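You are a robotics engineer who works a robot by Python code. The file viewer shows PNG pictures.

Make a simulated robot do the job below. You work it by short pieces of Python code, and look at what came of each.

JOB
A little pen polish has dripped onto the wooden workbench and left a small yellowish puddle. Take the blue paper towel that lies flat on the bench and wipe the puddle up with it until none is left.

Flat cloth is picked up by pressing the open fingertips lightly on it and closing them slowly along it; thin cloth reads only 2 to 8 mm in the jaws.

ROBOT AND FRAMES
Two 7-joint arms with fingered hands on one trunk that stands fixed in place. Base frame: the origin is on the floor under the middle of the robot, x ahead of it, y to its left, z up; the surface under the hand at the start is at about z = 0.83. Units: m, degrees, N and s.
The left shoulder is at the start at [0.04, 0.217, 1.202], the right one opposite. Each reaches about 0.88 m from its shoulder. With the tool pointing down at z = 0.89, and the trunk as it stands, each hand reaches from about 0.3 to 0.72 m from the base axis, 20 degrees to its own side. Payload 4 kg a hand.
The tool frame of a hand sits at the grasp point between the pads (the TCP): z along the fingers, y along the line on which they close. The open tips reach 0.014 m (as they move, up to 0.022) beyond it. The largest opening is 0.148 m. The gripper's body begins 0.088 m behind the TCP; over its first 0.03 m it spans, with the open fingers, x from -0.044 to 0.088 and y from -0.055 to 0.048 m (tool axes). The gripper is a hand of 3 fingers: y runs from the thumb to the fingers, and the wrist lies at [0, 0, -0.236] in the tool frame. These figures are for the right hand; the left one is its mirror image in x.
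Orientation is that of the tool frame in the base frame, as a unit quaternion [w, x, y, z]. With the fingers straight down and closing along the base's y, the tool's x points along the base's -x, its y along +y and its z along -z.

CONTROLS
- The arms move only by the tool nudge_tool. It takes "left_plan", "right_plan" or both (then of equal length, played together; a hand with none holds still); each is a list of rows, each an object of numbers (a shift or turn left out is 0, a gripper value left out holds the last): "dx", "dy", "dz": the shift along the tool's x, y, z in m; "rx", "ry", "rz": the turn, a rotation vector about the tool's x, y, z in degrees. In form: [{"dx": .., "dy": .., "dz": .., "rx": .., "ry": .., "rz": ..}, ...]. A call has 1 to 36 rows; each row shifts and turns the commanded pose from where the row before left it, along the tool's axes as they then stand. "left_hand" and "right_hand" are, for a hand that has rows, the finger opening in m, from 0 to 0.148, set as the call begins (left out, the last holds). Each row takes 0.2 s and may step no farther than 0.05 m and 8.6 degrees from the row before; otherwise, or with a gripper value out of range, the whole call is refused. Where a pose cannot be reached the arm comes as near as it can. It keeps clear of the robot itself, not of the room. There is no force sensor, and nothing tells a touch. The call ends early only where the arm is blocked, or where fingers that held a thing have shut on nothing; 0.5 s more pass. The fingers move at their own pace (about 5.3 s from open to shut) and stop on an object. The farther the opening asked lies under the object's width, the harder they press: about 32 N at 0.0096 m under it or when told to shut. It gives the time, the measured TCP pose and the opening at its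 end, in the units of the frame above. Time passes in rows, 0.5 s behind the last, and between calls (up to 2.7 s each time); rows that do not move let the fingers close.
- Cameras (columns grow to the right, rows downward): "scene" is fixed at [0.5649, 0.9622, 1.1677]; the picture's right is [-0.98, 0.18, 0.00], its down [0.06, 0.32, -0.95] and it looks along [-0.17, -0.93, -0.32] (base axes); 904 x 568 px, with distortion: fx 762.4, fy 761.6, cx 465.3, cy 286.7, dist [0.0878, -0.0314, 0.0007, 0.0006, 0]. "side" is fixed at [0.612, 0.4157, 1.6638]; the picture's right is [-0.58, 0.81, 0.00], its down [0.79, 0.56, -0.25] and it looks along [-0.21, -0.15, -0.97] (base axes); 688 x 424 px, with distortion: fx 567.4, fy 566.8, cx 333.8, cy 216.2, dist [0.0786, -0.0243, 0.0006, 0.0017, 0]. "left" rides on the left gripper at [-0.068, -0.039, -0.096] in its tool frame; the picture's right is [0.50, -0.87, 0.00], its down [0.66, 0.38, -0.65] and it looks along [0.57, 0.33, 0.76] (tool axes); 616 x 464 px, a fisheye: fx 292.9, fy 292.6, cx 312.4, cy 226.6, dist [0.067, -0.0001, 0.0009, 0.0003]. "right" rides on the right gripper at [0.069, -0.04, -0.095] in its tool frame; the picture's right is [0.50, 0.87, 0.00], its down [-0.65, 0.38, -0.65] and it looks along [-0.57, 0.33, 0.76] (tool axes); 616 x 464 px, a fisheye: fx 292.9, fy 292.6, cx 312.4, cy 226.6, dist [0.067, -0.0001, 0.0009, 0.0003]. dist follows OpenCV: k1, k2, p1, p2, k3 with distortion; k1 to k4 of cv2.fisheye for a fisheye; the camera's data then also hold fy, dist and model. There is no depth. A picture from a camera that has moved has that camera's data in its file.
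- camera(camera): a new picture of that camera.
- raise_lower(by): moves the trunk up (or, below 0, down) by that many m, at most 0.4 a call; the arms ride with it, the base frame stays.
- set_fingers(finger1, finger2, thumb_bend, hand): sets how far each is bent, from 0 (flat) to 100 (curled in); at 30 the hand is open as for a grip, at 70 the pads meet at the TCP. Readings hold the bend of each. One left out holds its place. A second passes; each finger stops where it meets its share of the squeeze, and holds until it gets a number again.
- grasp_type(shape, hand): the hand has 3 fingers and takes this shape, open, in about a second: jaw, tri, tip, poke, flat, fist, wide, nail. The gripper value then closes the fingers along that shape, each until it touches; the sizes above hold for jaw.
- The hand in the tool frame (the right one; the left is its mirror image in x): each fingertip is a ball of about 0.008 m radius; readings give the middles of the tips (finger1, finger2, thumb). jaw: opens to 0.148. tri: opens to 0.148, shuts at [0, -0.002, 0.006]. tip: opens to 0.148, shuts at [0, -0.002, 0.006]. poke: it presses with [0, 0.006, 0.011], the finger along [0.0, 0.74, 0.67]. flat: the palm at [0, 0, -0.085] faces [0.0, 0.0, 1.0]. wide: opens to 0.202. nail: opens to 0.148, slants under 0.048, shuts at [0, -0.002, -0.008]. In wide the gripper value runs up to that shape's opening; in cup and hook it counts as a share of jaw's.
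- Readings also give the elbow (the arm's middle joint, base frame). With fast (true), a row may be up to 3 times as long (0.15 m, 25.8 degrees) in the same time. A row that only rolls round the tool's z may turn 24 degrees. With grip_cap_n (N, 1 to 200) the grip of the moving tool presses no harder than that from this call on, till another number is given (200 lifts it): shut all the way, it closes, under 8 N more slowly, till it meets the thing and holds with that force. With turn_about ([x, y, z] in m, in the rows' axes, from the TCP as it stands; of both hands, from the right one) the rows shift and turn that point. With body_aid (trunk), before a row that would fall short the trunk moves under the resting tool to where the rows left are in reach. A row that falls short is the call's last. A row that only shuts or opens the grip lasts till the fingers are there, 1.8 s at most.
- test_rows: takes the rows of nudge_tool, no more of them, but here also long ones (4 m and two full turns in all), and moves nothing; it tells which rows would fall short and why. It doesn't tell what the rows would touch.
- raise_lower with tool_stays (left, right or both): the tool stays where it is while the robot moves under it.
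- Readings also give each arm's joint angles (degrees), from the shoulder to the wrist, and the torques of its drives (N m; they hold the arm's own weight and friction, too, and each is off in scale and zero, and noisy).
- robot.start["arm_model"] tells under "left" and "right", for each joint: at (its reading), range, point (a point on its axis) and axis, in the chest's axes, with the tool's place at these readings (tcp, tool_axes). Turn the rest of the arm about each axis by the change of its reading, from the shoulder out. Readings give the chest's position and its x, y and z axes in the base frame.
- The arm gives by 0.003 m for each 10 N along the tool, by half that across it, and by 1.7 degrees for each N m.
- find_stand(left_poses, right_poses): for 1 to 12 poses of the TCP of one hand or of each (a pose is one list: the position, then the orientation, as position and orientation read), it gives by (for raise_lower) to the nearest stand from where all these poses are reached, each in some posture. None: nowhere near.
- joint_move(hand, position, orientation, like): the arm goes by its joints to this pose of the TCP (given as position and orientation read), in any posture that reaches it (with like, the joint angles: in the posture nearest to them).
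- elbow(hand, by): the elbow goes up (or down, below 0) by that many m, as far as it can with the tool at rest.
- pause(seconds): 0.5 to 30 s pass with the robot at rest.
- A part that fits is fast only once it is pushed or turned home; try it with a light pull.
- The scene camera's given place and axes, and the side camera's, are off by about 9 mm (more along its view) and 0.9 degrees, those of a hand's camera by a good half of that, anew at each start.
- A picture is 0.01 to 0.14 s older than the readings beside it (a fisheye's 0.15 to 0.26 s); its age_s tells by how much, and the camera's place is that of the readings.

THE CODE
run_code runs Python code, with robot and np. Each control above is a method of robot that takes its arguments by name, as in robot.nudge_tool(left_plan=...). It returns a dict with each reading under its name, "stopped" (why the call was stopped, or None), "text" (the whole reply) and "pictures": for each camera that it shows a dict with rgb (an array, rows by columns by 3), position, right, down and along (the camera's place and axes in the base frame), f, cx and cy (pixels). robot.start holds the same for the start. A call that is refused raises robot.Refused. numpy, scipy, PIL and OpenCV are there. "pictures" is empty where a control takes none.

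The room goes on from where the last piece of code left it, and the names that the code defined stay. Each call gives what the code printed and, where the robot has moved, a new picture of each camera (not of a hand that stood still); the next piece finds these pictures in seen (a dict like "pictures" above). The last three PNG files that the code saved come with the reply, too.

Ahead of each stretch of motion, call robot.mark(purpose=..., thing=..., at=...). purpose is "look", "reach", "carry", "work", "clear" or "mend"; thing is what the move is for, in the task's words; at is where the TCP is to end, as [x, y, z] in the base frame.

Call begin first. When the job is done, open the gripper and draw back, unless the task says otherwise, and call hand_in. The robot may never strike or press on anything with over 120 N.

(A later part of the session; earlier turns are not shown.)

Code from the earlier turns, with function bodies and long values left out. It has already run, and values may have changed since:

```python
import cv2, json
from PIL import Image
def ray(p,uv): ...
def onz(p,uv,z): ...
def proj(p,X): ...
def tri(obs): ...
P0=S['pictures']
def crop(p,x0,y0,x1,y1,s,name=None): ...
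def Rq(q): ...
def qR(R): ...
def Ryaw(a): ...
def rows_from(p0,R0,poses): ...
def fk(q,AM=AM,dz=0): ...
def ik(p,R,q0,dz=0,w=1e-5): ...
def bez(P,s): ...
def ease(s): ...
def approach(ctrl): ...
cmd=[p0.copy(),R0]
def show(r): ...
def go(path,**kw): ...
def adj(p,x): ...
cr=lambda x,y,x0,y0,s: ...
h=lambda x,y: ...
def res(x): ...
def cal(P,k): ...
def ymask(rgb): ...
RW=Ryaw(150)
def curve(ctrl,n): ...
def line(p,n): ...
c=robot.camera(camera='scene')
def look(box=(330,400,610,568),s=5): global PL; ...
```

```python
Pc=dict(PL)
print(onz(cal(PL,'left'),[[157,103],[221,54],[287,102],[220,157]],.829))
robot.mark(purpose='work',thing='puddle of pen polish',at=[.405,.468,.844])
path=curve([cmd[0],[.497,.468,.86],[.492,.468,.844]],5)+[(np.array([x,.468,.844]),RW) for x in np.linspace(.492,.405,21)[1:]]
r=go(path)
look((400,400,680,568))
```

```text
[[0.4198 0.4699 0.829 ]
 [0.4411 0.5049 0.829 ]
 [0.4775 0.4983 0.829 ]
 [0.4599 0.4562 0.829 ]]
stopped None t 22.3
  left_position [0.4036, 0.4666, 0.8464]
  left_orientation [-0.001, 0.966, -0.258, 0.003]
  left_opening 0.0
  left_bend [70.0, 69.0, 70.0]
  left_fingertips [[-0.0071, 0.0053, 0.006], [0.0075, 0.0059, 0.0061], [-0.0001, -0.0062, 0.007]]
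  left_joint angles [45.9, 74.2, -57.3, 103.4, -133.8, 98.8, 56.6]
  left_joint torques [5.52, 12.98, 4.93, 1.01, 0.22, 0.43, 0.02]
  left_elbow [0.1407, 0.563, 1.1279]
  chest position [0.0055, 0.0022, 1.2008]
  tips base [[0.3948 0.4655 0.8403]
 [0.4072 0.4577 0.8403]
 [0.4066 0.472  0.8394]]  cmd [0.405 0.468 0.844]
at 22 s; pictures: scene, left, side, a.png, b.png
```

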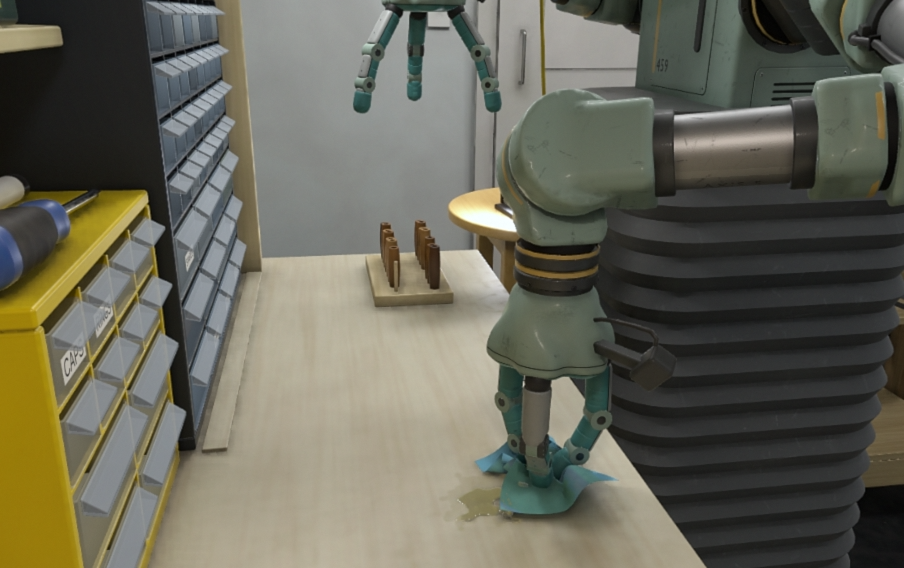

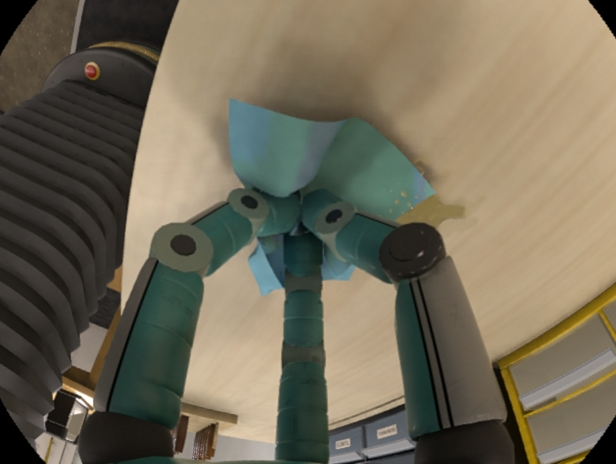

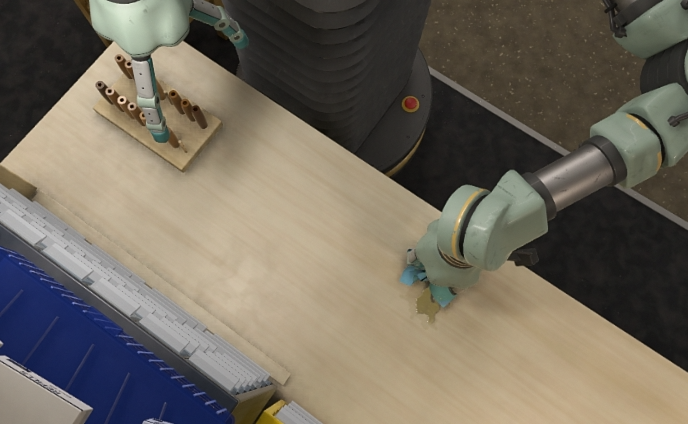

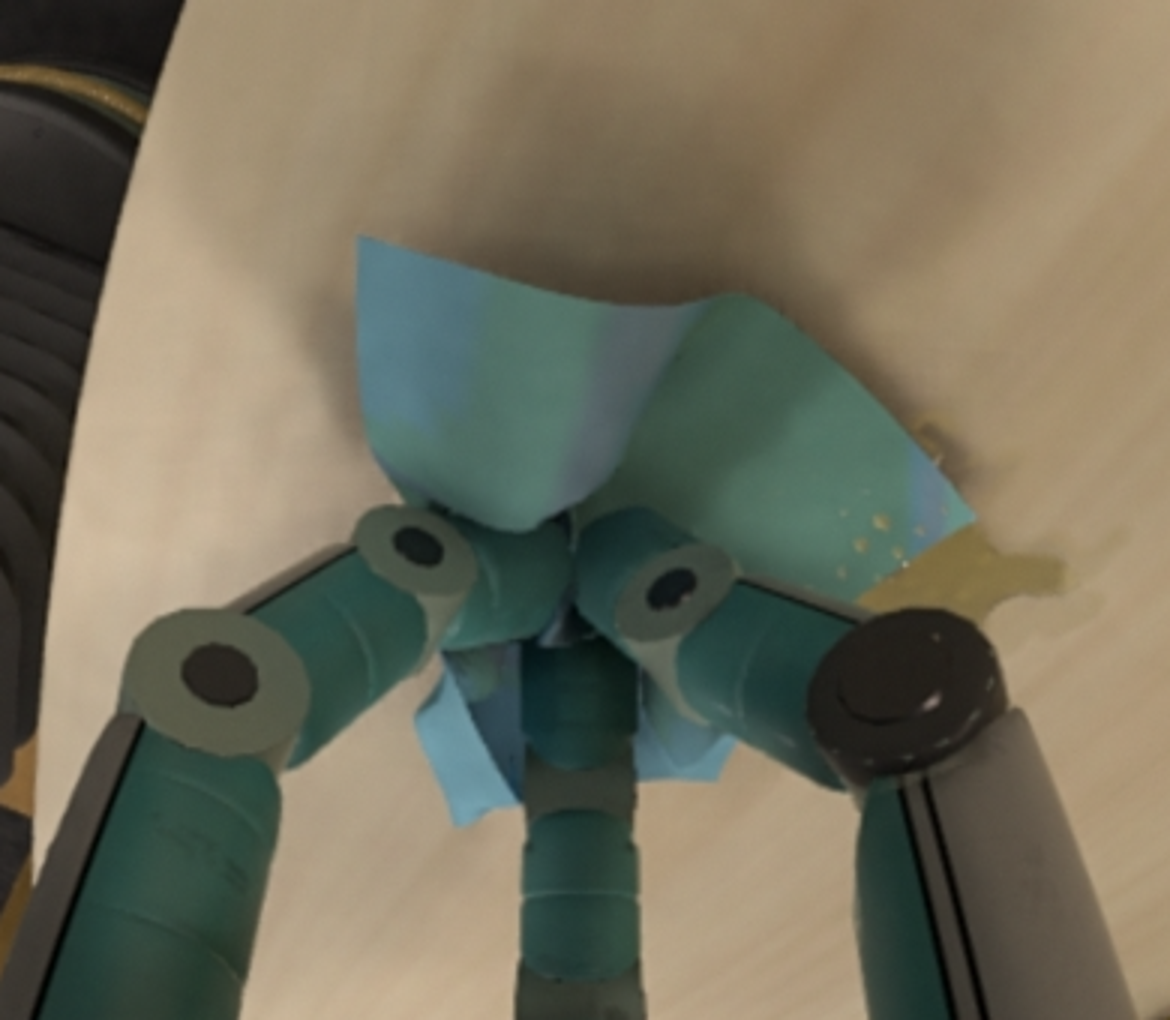

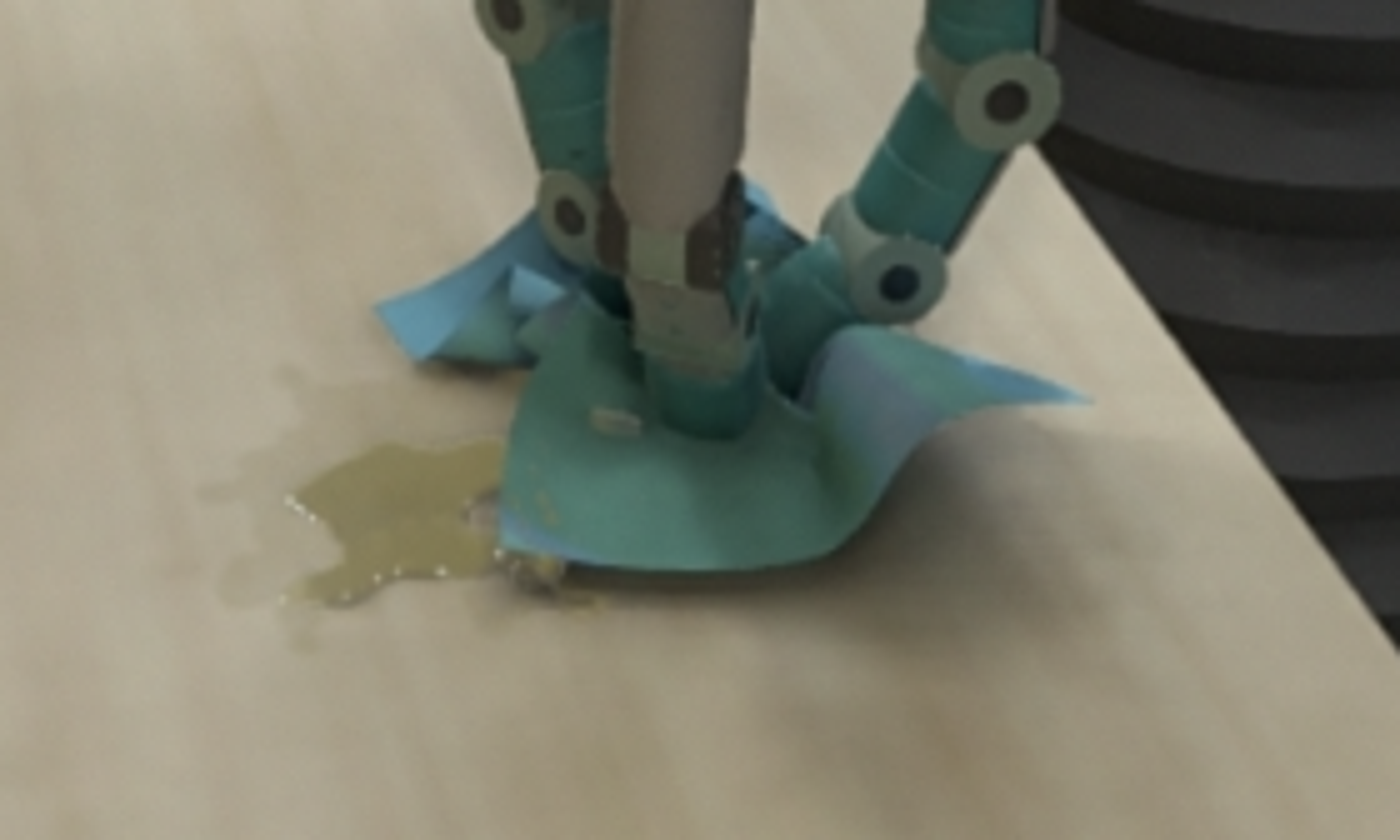

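```python
def poly(pts,step=.004,z=.844):
    P=np.array([cmd[0]]+[list(p)+[z] if len(p)==2 else p for p in pts],float)
    L=np.r_[0,np.cumsum(np.linalg.norm(np.diff(P,axis=0),axis=1))]
    n=min(36,int(np.ceil(L[-1]/step)))
    return [(np.array([np.interp(s,L,P[:,k]) for k in range(3)]),RW) for s in np.linspace(0,L[-1],n+1)[1:]]
robot.mark(purpose='work',thing='puddle of pen polish',at=[.505,.487,.844])
r=go(poly([[.404,.477],[.412,.486],[.505,.487]],step=.0035))
look((340,420,600,568))
```

```text
stopped None t 29.4
  left_position [0.502, 0.4863, 0.8452]
  left_orientation [-0.001, 0.966, -0.257, 0.0]
  left_opening 0.0
  left_bend [70.0, 69.0, 70.0]
  left_fingertips [[-0.0071, 0.0053, 0.006], [0.0075, 0.0059, 0.0061], [-0.0001, -0.0062, 0.007]]
  left_joint angles [58.5, 60.2, -61.5, 77.0, -138.2, 105.1, 40.5]
  left_joint torques [10.98, 8.04, 5.07, 0.62, -0.28, -0.38, -0.06]
  left_elbow [0.219, 0.5171, 1.1064]
  chest position [0.0053, 0.002, 1.2008]
  tips base [[0.4932 0.4852 0.8392]
 [0.5056 0.4775 0.8391]
 [0.505  0.4917 0.8382]]  cmd [0.505 0.487 0.844]
at 29 s; pictures: scene, left, side, a.png, b.png
```

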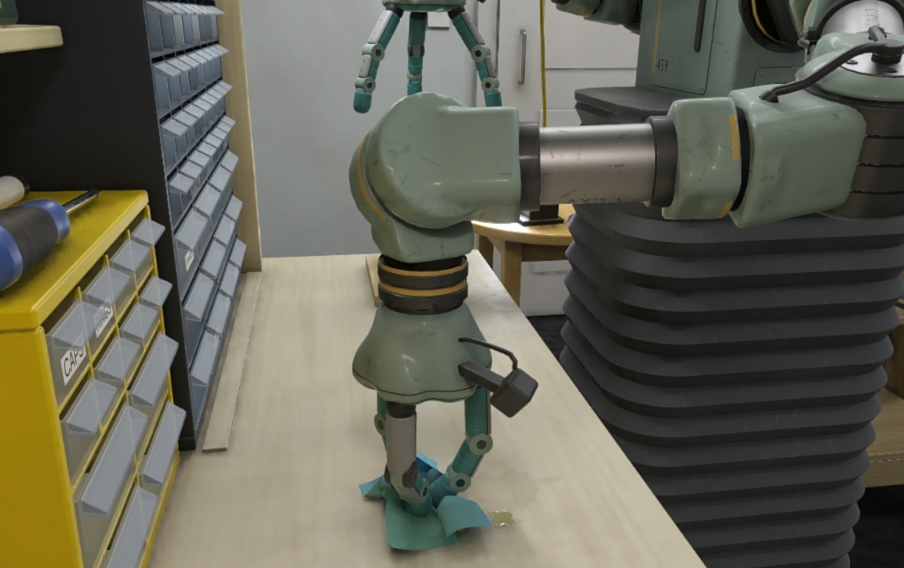

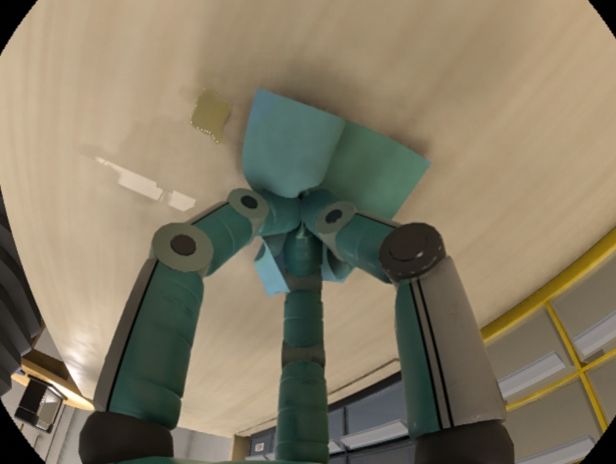

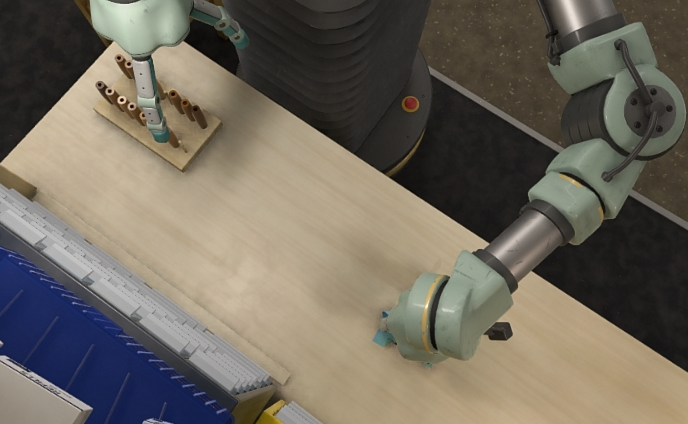

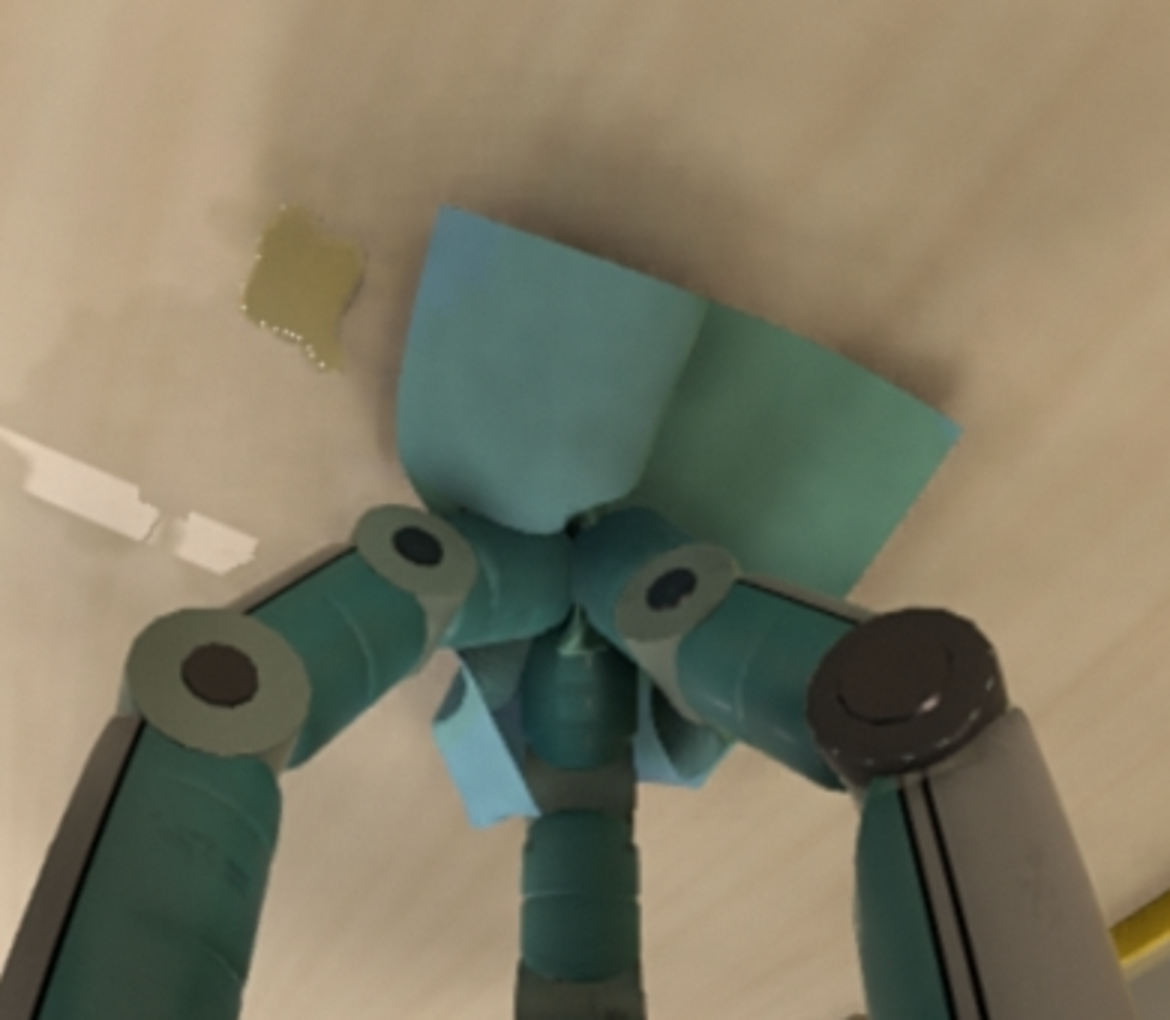

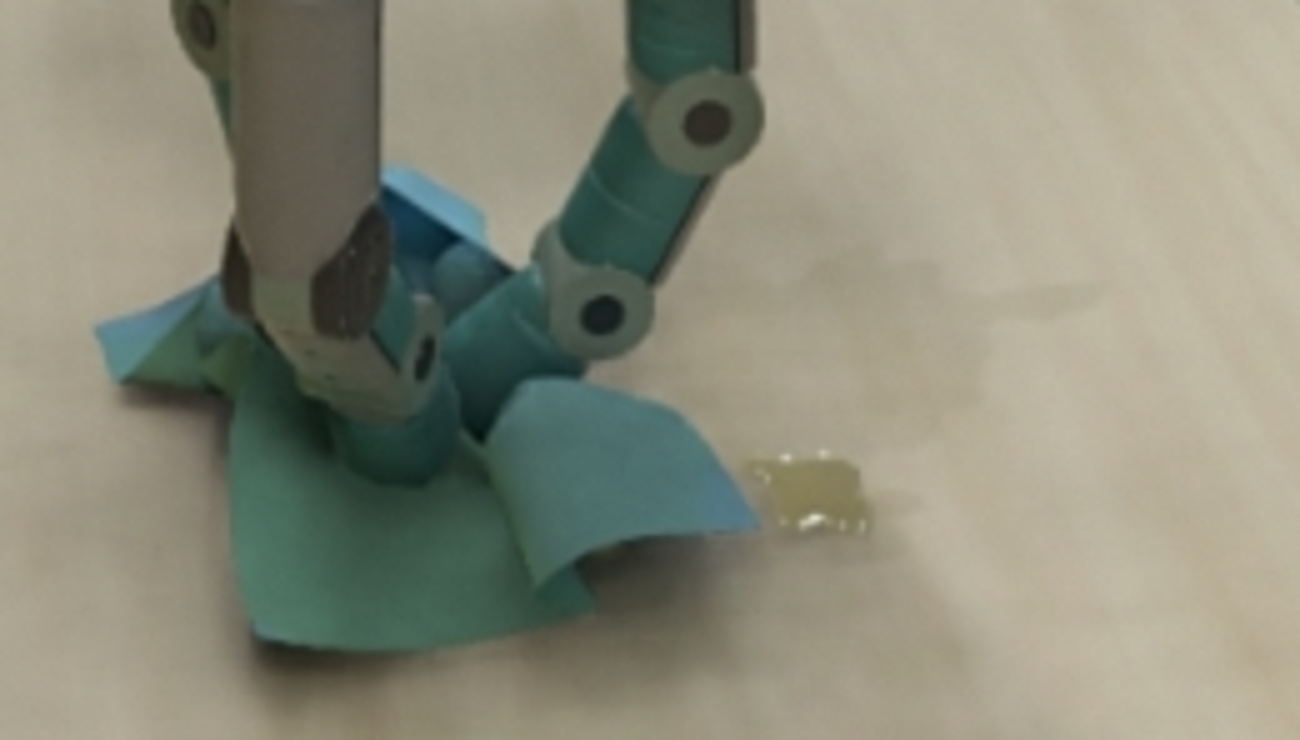

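```python
def top(p,rgb=None,x0=.37,x1=.56,y0=.41,y1=.57,s=5000,z=.829):
    xs=np.arange(x1,x0,-1/s);ys=np.arange(y0,y1,1/s)
    G=np.stack(np.meshgrid(xs,ys),-1);G=np.concatenate([G,np.full(G.shape[:2]+(1,),z)],-1)
    u=proj(p,G[::4,::4].reshape(-1,3)).reshape(*G[::4,::4].shape[:2],2).astype(np.float32)
    u=cv2.resize(u,(len(xs),len(ys)))
    im=cv2.remap(p['rgb'] if rgb is None else rgb,u[...,0],u[...,1],cv2.INTER_CUBIC)
    im=np.ascontiguousarray(im)
    for x in np.arange(.38,x1,.02):
        c=int((x1-x)*s);cv2.line(im,(c,0),(c,12),(255,0,0),1);cv2.putText(im,f'{x:.2f}',(c-18,28),0,.5,(255,0,0),1)
        for y in np.arange(.42,y1,.02): cv2.circle(im,(c,int((y-y0)*s)),1,(255,0,0),-1)
    for y in np.arange(.42,y1,.02):
        c=int((y-y0)*s);cv2.putText(im,f'{y:.2f}',(2,c+5),0,.5,(255,0,0),1)
    return im
def avg(k,n=6):
    ps=[robot.camera(camera=k)['pictures'][k] for _ in range(n)]
    p=dict(ps[0]);p['f32']=np.mean([q['rgb'].astype(np.float32) for q in ps],0);p['rgb']=p['f32'].round().astype(np.uint8);return p
def enh(a,lo=120,hi=210): return np.clip((a.astype(np.float32)-np.array([lo,lo-10,lo-35]))*255/(hi-lo),0,255).astype(np.uint8)
def maps():
    global PA
    PA={k:avg(k) for k in ('scene','left','side')}
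    Image.fromarray(top(cal(PA,'scene'),enh(PA['scene']['f32']))).save('a.png')
    Image.fromarray(top(cal(PA,'left'),enh(PA['left']['f32'],130,220))).save('b.png')
maps()
Image.fromarray(top(cal(P0,'scene'),enh(P0['scene']['rgb']))).save('c.png')
```

```text
at 29 s; pictures: a.png, b.png, c.png
```

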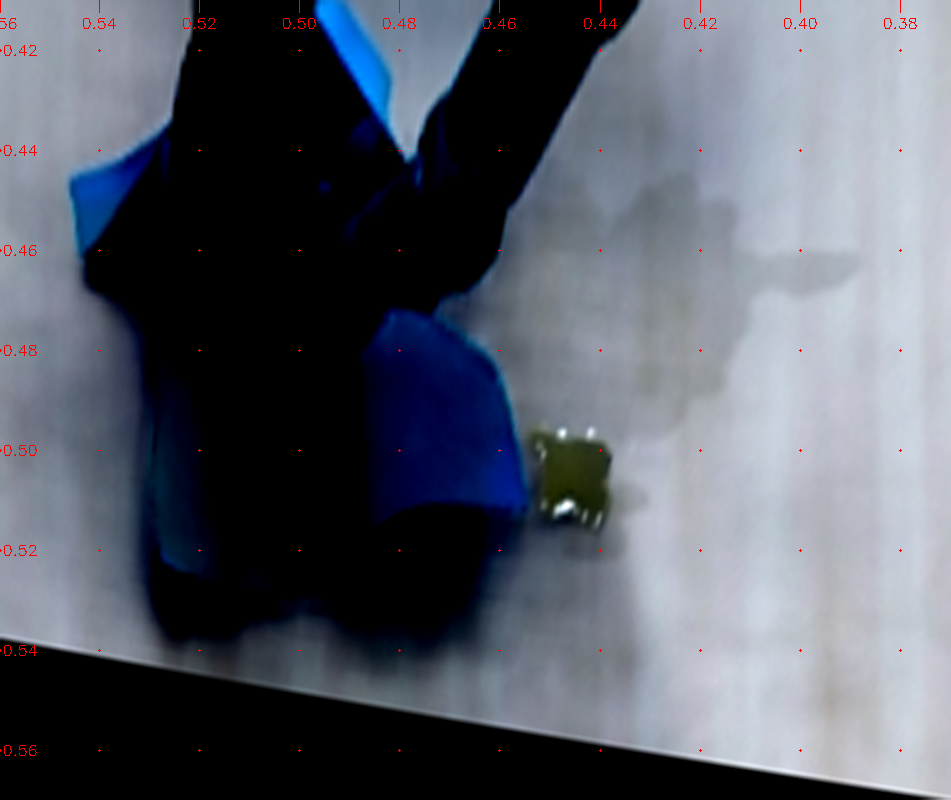

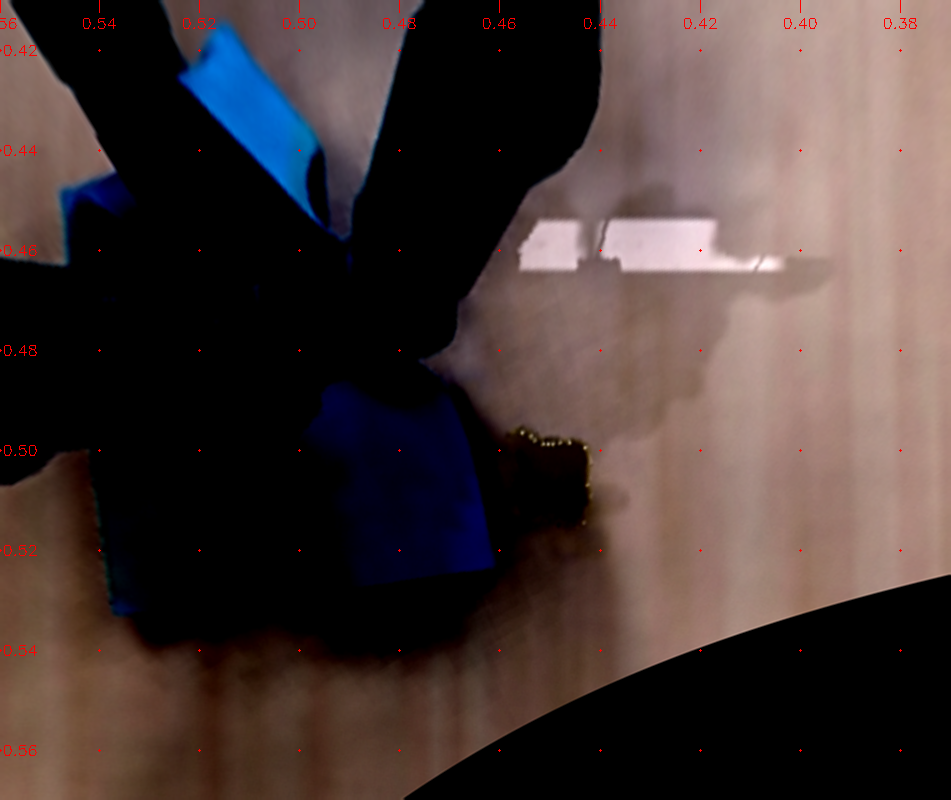

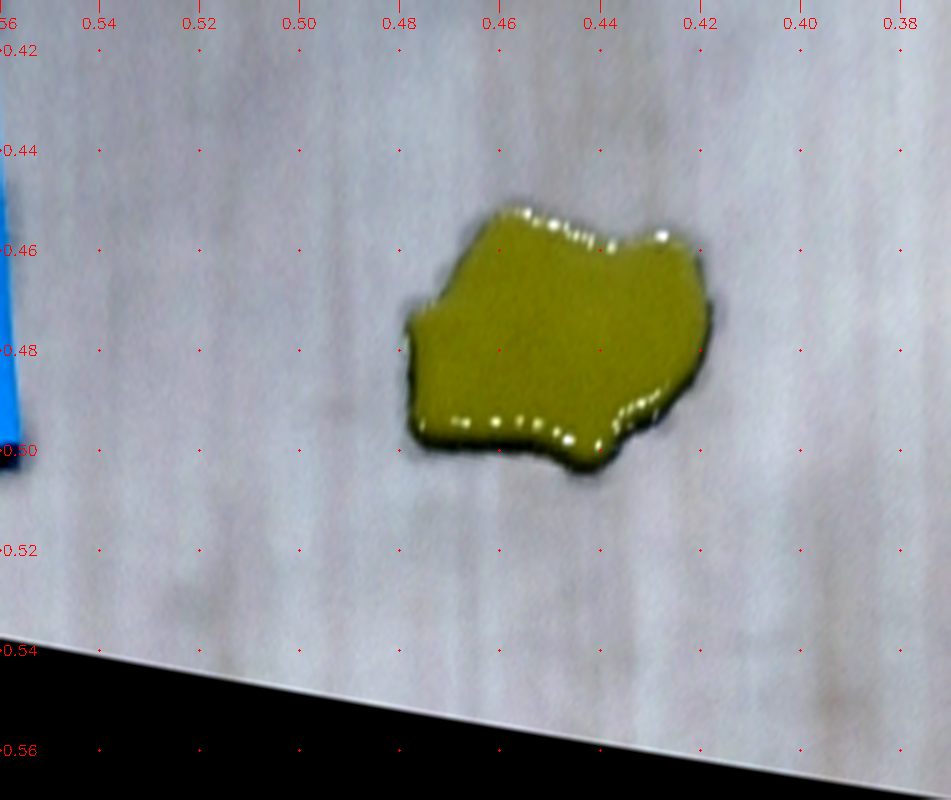

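```python
PA1=PA
robot.mark(purpose='work',thing='puddle of pen polish',at=[.402,.492,.8435])
r=go(poly([[.502,.499],[.492,.506],[.425,.507],[.410,.502],[.402,.492]],step=.0035,z=.8435))
maps()
```

```text
stopped None t 36.8
  left_position [0.3999, 0.4917, 0.8449]
  left_orientation [-0.002, 0.966, -0.257, 0.001]
  left_opening 0.0
  left_bend [70.0, 69.0, 70.0]
  left_fingertips [[-0.0067, 0.0047, 0.0061], [0.0075, 0.0059, 0.0061], [-0.0001, -0.0062, 0.007]]
  left_joint angles [45.4, 76.1, -57.3, 100.5, -131.7, 96.9, 53.2]
  left_joint torques [5.4, 12.44, 5.09, 1.31, 0.4, 0.31, 0.03]
  left_elbow [0.1322, 0.5631, 1.1347]
  chest position [0.0053, 0.0025, 1.2008]
  tips base [[0.3918 0.491  0.8388]
 [0.4035 0.4829 0.8388]
 [0.4029 0.4972 0.8379]]  cmd [0.402  0.492  0.8435]
at 37 s; pictures: scene, left, side, a.png, b.png
```

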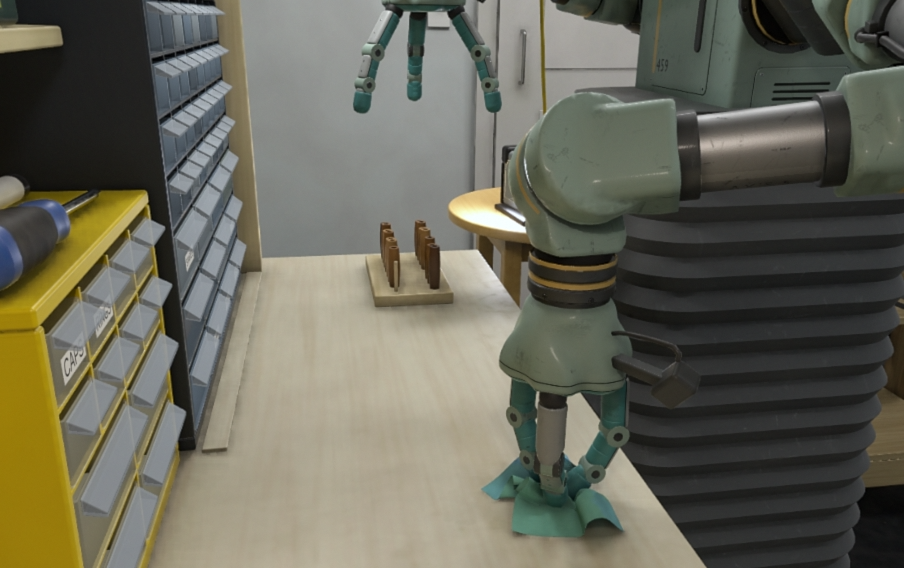

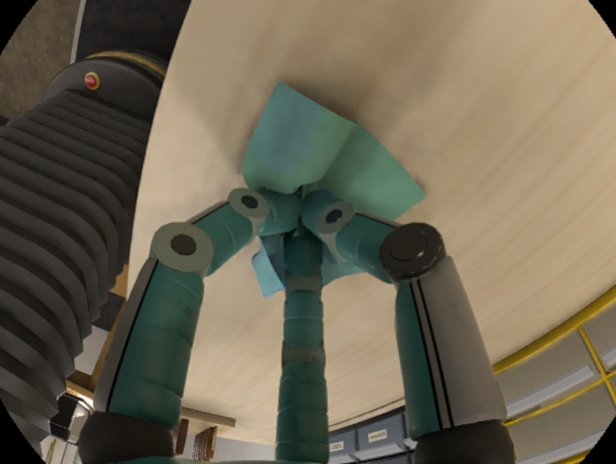

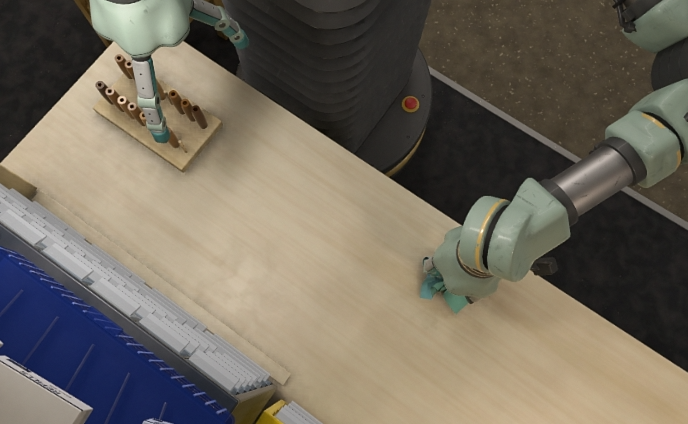

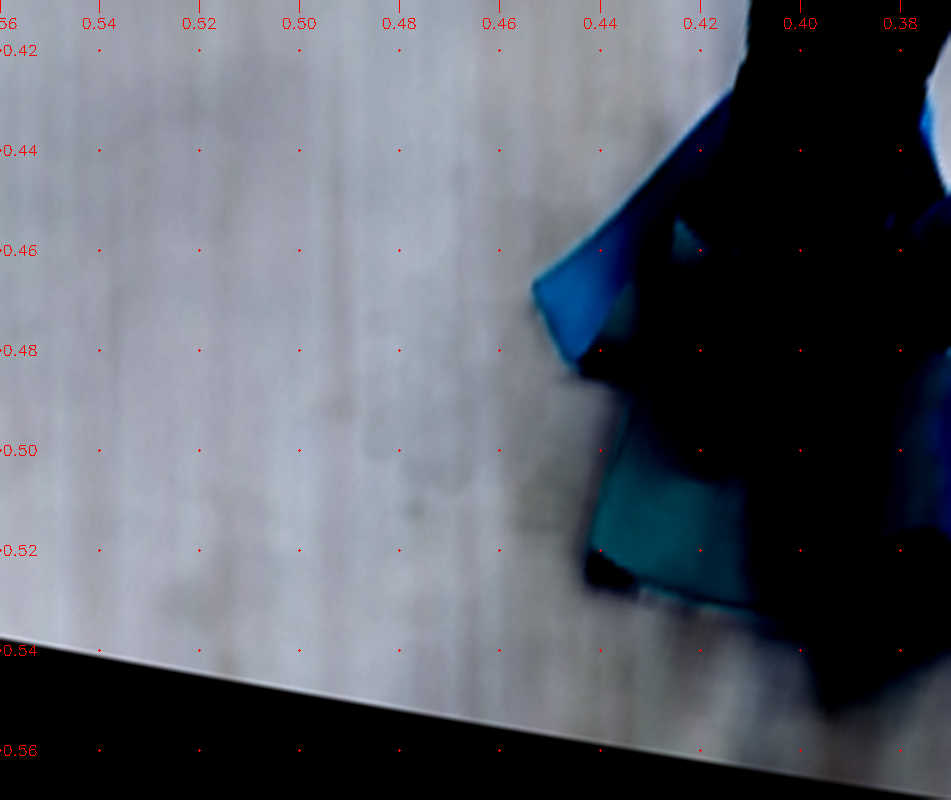

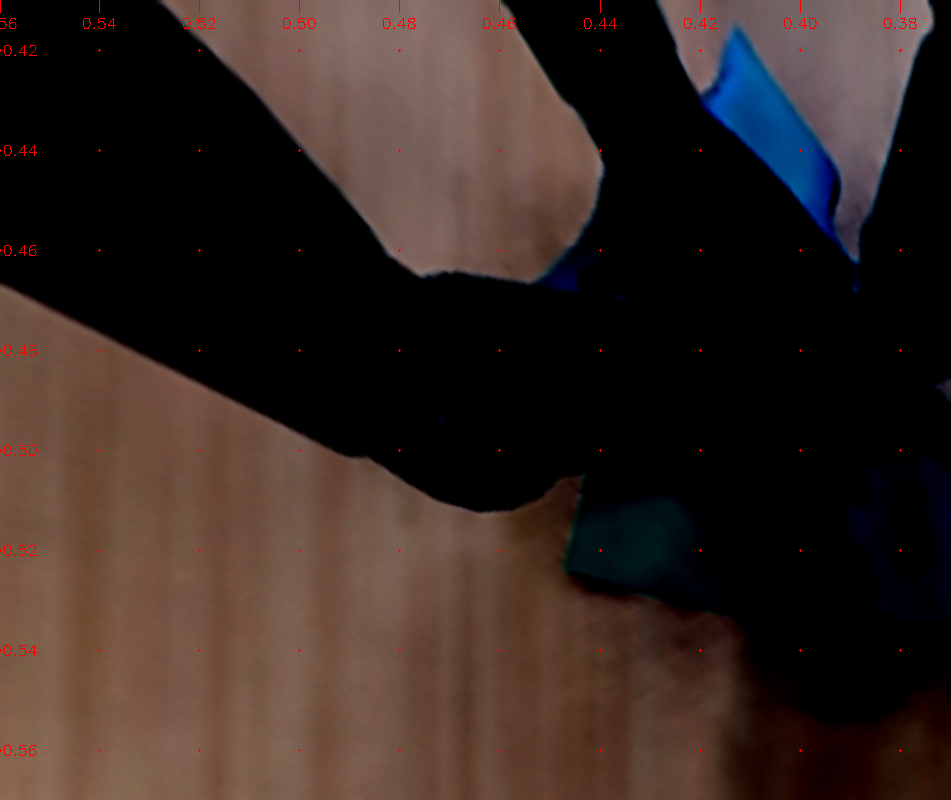

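```python
PA2=PA
robot.mark(purpose='work',thing='puddle of pen polish',at=[.53,.45,.862])
path=poly([[.398,.468],[.403,.459],[.412,.456],[.485,.457]],step=.0042,z=.8435)
e=path[-1][0]
path+=[(bez([e,[.505,.457,.844],[.53,.45,.862]],i/7),RW) for i in range(1,8)]
print(len(path))
r=go(path[-36:])
maps()
crop(PA['scene'],340,420,640,568,5,'c.png')
```

```text
35
stopped None t 45.3
  left_position [0.5285, 0.4485, 0.8625]
  left_orientation [0.0, 0.966, -0.259, 0.002]
  left_opening 0.0
  left_bend [70.0, 69.0, 70.0]
  left_fingertips [[-0.0067, 0.0047, 0.0061], [0.0075, 0.0059, 0.0061], [-0.0001, -0.0062, 0.007]]
  left_joint angles [63.1, 55.6, -63.8, 77.0, -140.5, 109.1, 42.9]
  left_joint torques [13.08, 7.74, 6.11, 0.97, -0.1, -0.06, -0.08]
  left_elbow [0.2501, 0.5046, 1.1091]
  chest position [0.0067, 0.0033, 1.2]
  tips base [[0.5204 0.4478 0.8564]
 [0.5321 0.4396 0.8564]
 [0.5315 0.4539 0.8555]]  cmd [0.53  0.45  0.862]
at 45 s; pictures: scene, left, side, a.png, b.png, c.png
```

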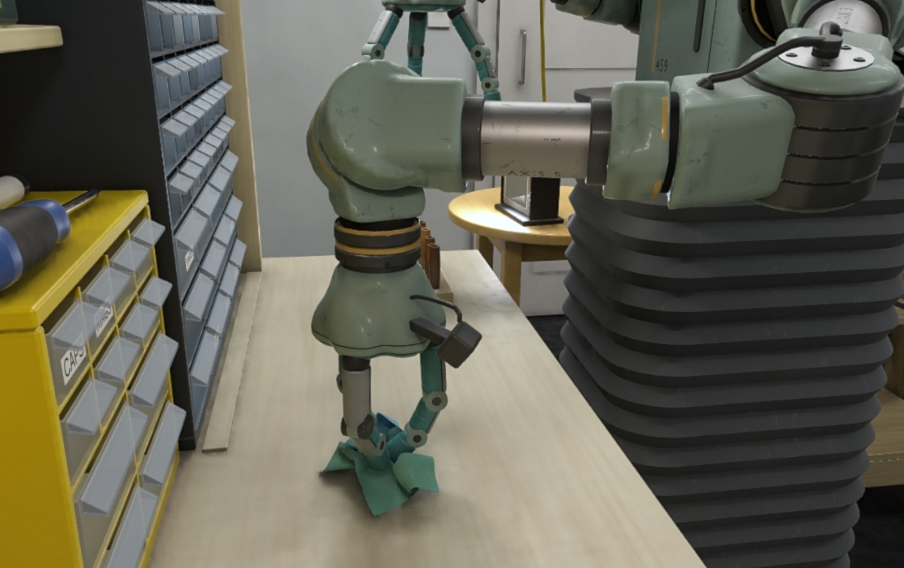

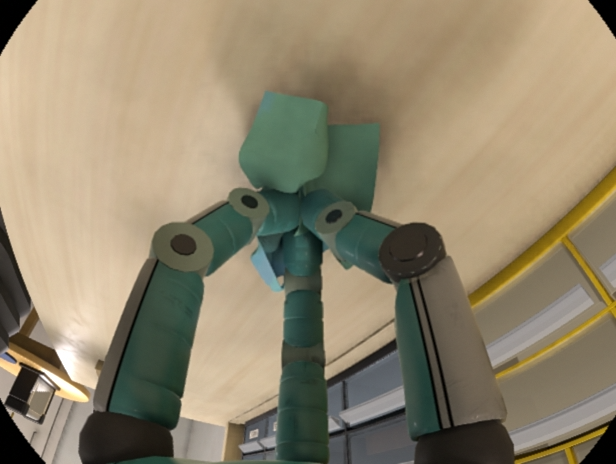

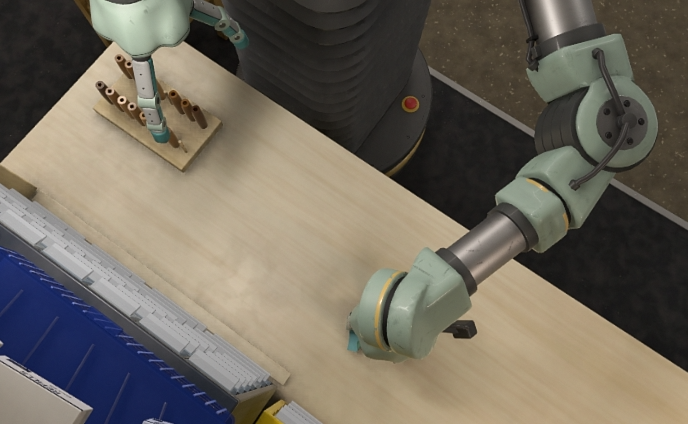

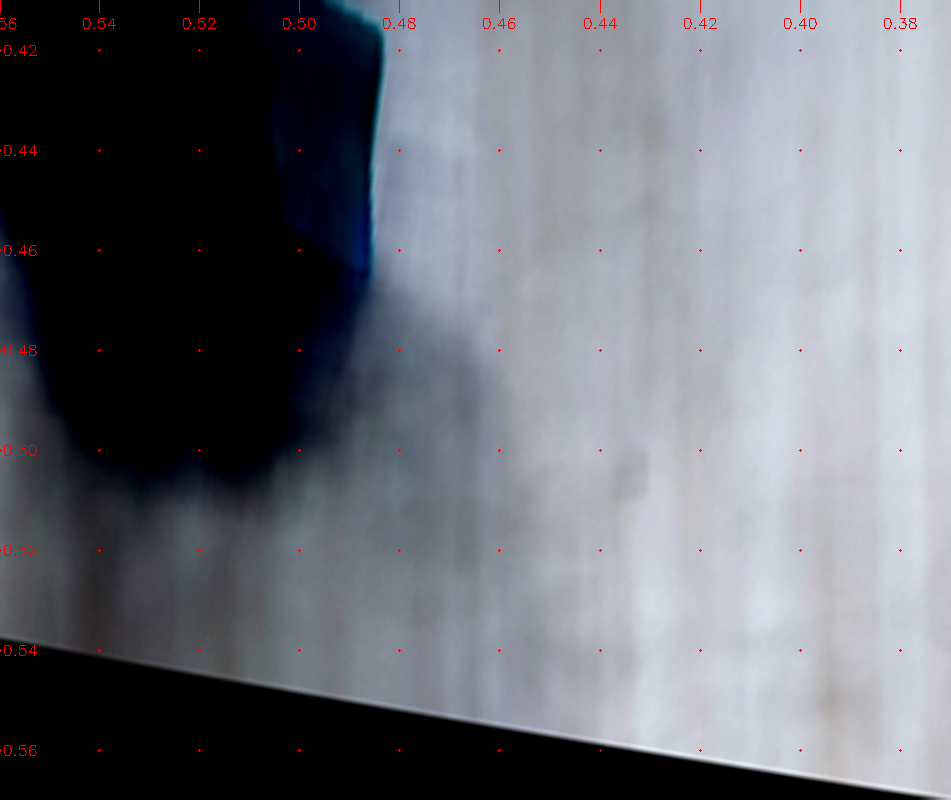

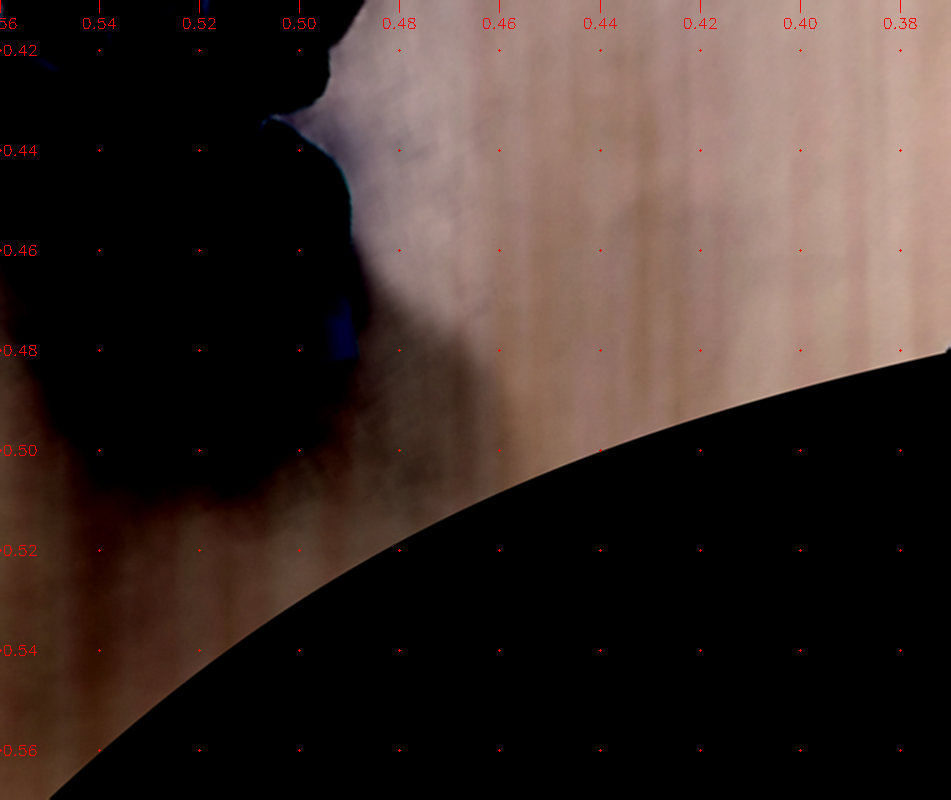

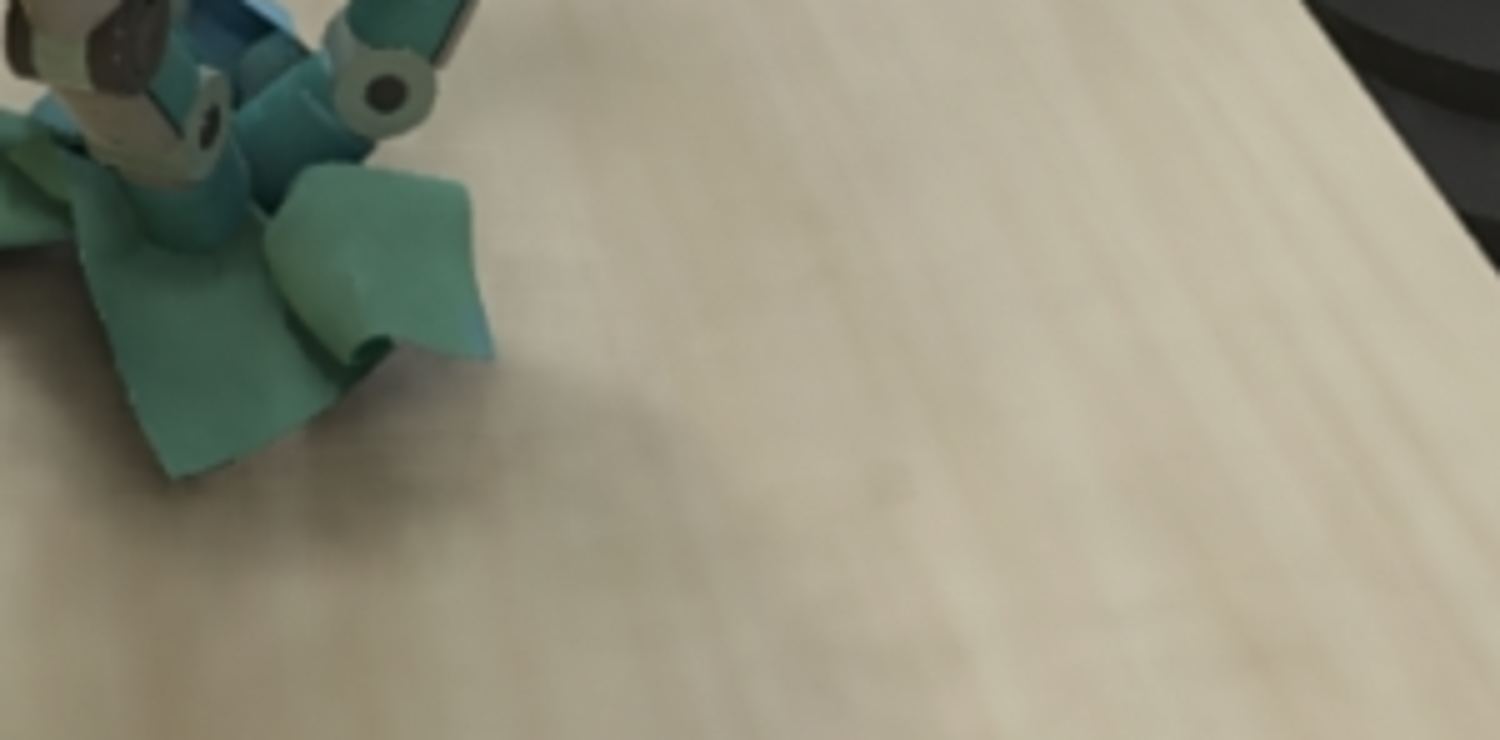

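```python
PA3=PA
robot.mark(purpose='carry',thing='blue paper towel',at=[.598,.438,.85])
r=go(curve([cmd[0],[.55,.447,.88],[.598,.438,.885],[.598,.438,.85]],10))
maps()
crop(PA['scene'],300,420,640,568,4,'b.png')
```

```text
stopped None t 47.9
  left_position [0.5975, 0.4368, 0.8498]
  left_orientation [0.0, 0.966, -0.259, 0.002]
  left_opening 0.0
  left_bend [70.0, 69.0, 70.0]
  left_fingertips [[-0.0067, 0.0047, 0.0061], [0.0075, 0.0059, 0.0061], [-0.0001, -0.0062, 0.007]]
  left_joint angles [69.1, 42.4, -66.5, 52.9, -141.4, 106.0, 34.2]
  left_joint torques [15.51, 5.66, 5.08, 1.12, -0.11, -0.05, -0.04]
  left_elbow [0.3141, 0.4457, 1.1084]
  chest position [0.0071, 0.0031, 1.2]
  tips base [[0.5894 0.4361 0.8437]
 [0.6011 0.4279 0.8437]
 [0.6005 0.4422 0.8428]]  cmd [0.598 0.438 0.85 ]
at 48 s; pictures: scene, left, side, a.png, b.png
```

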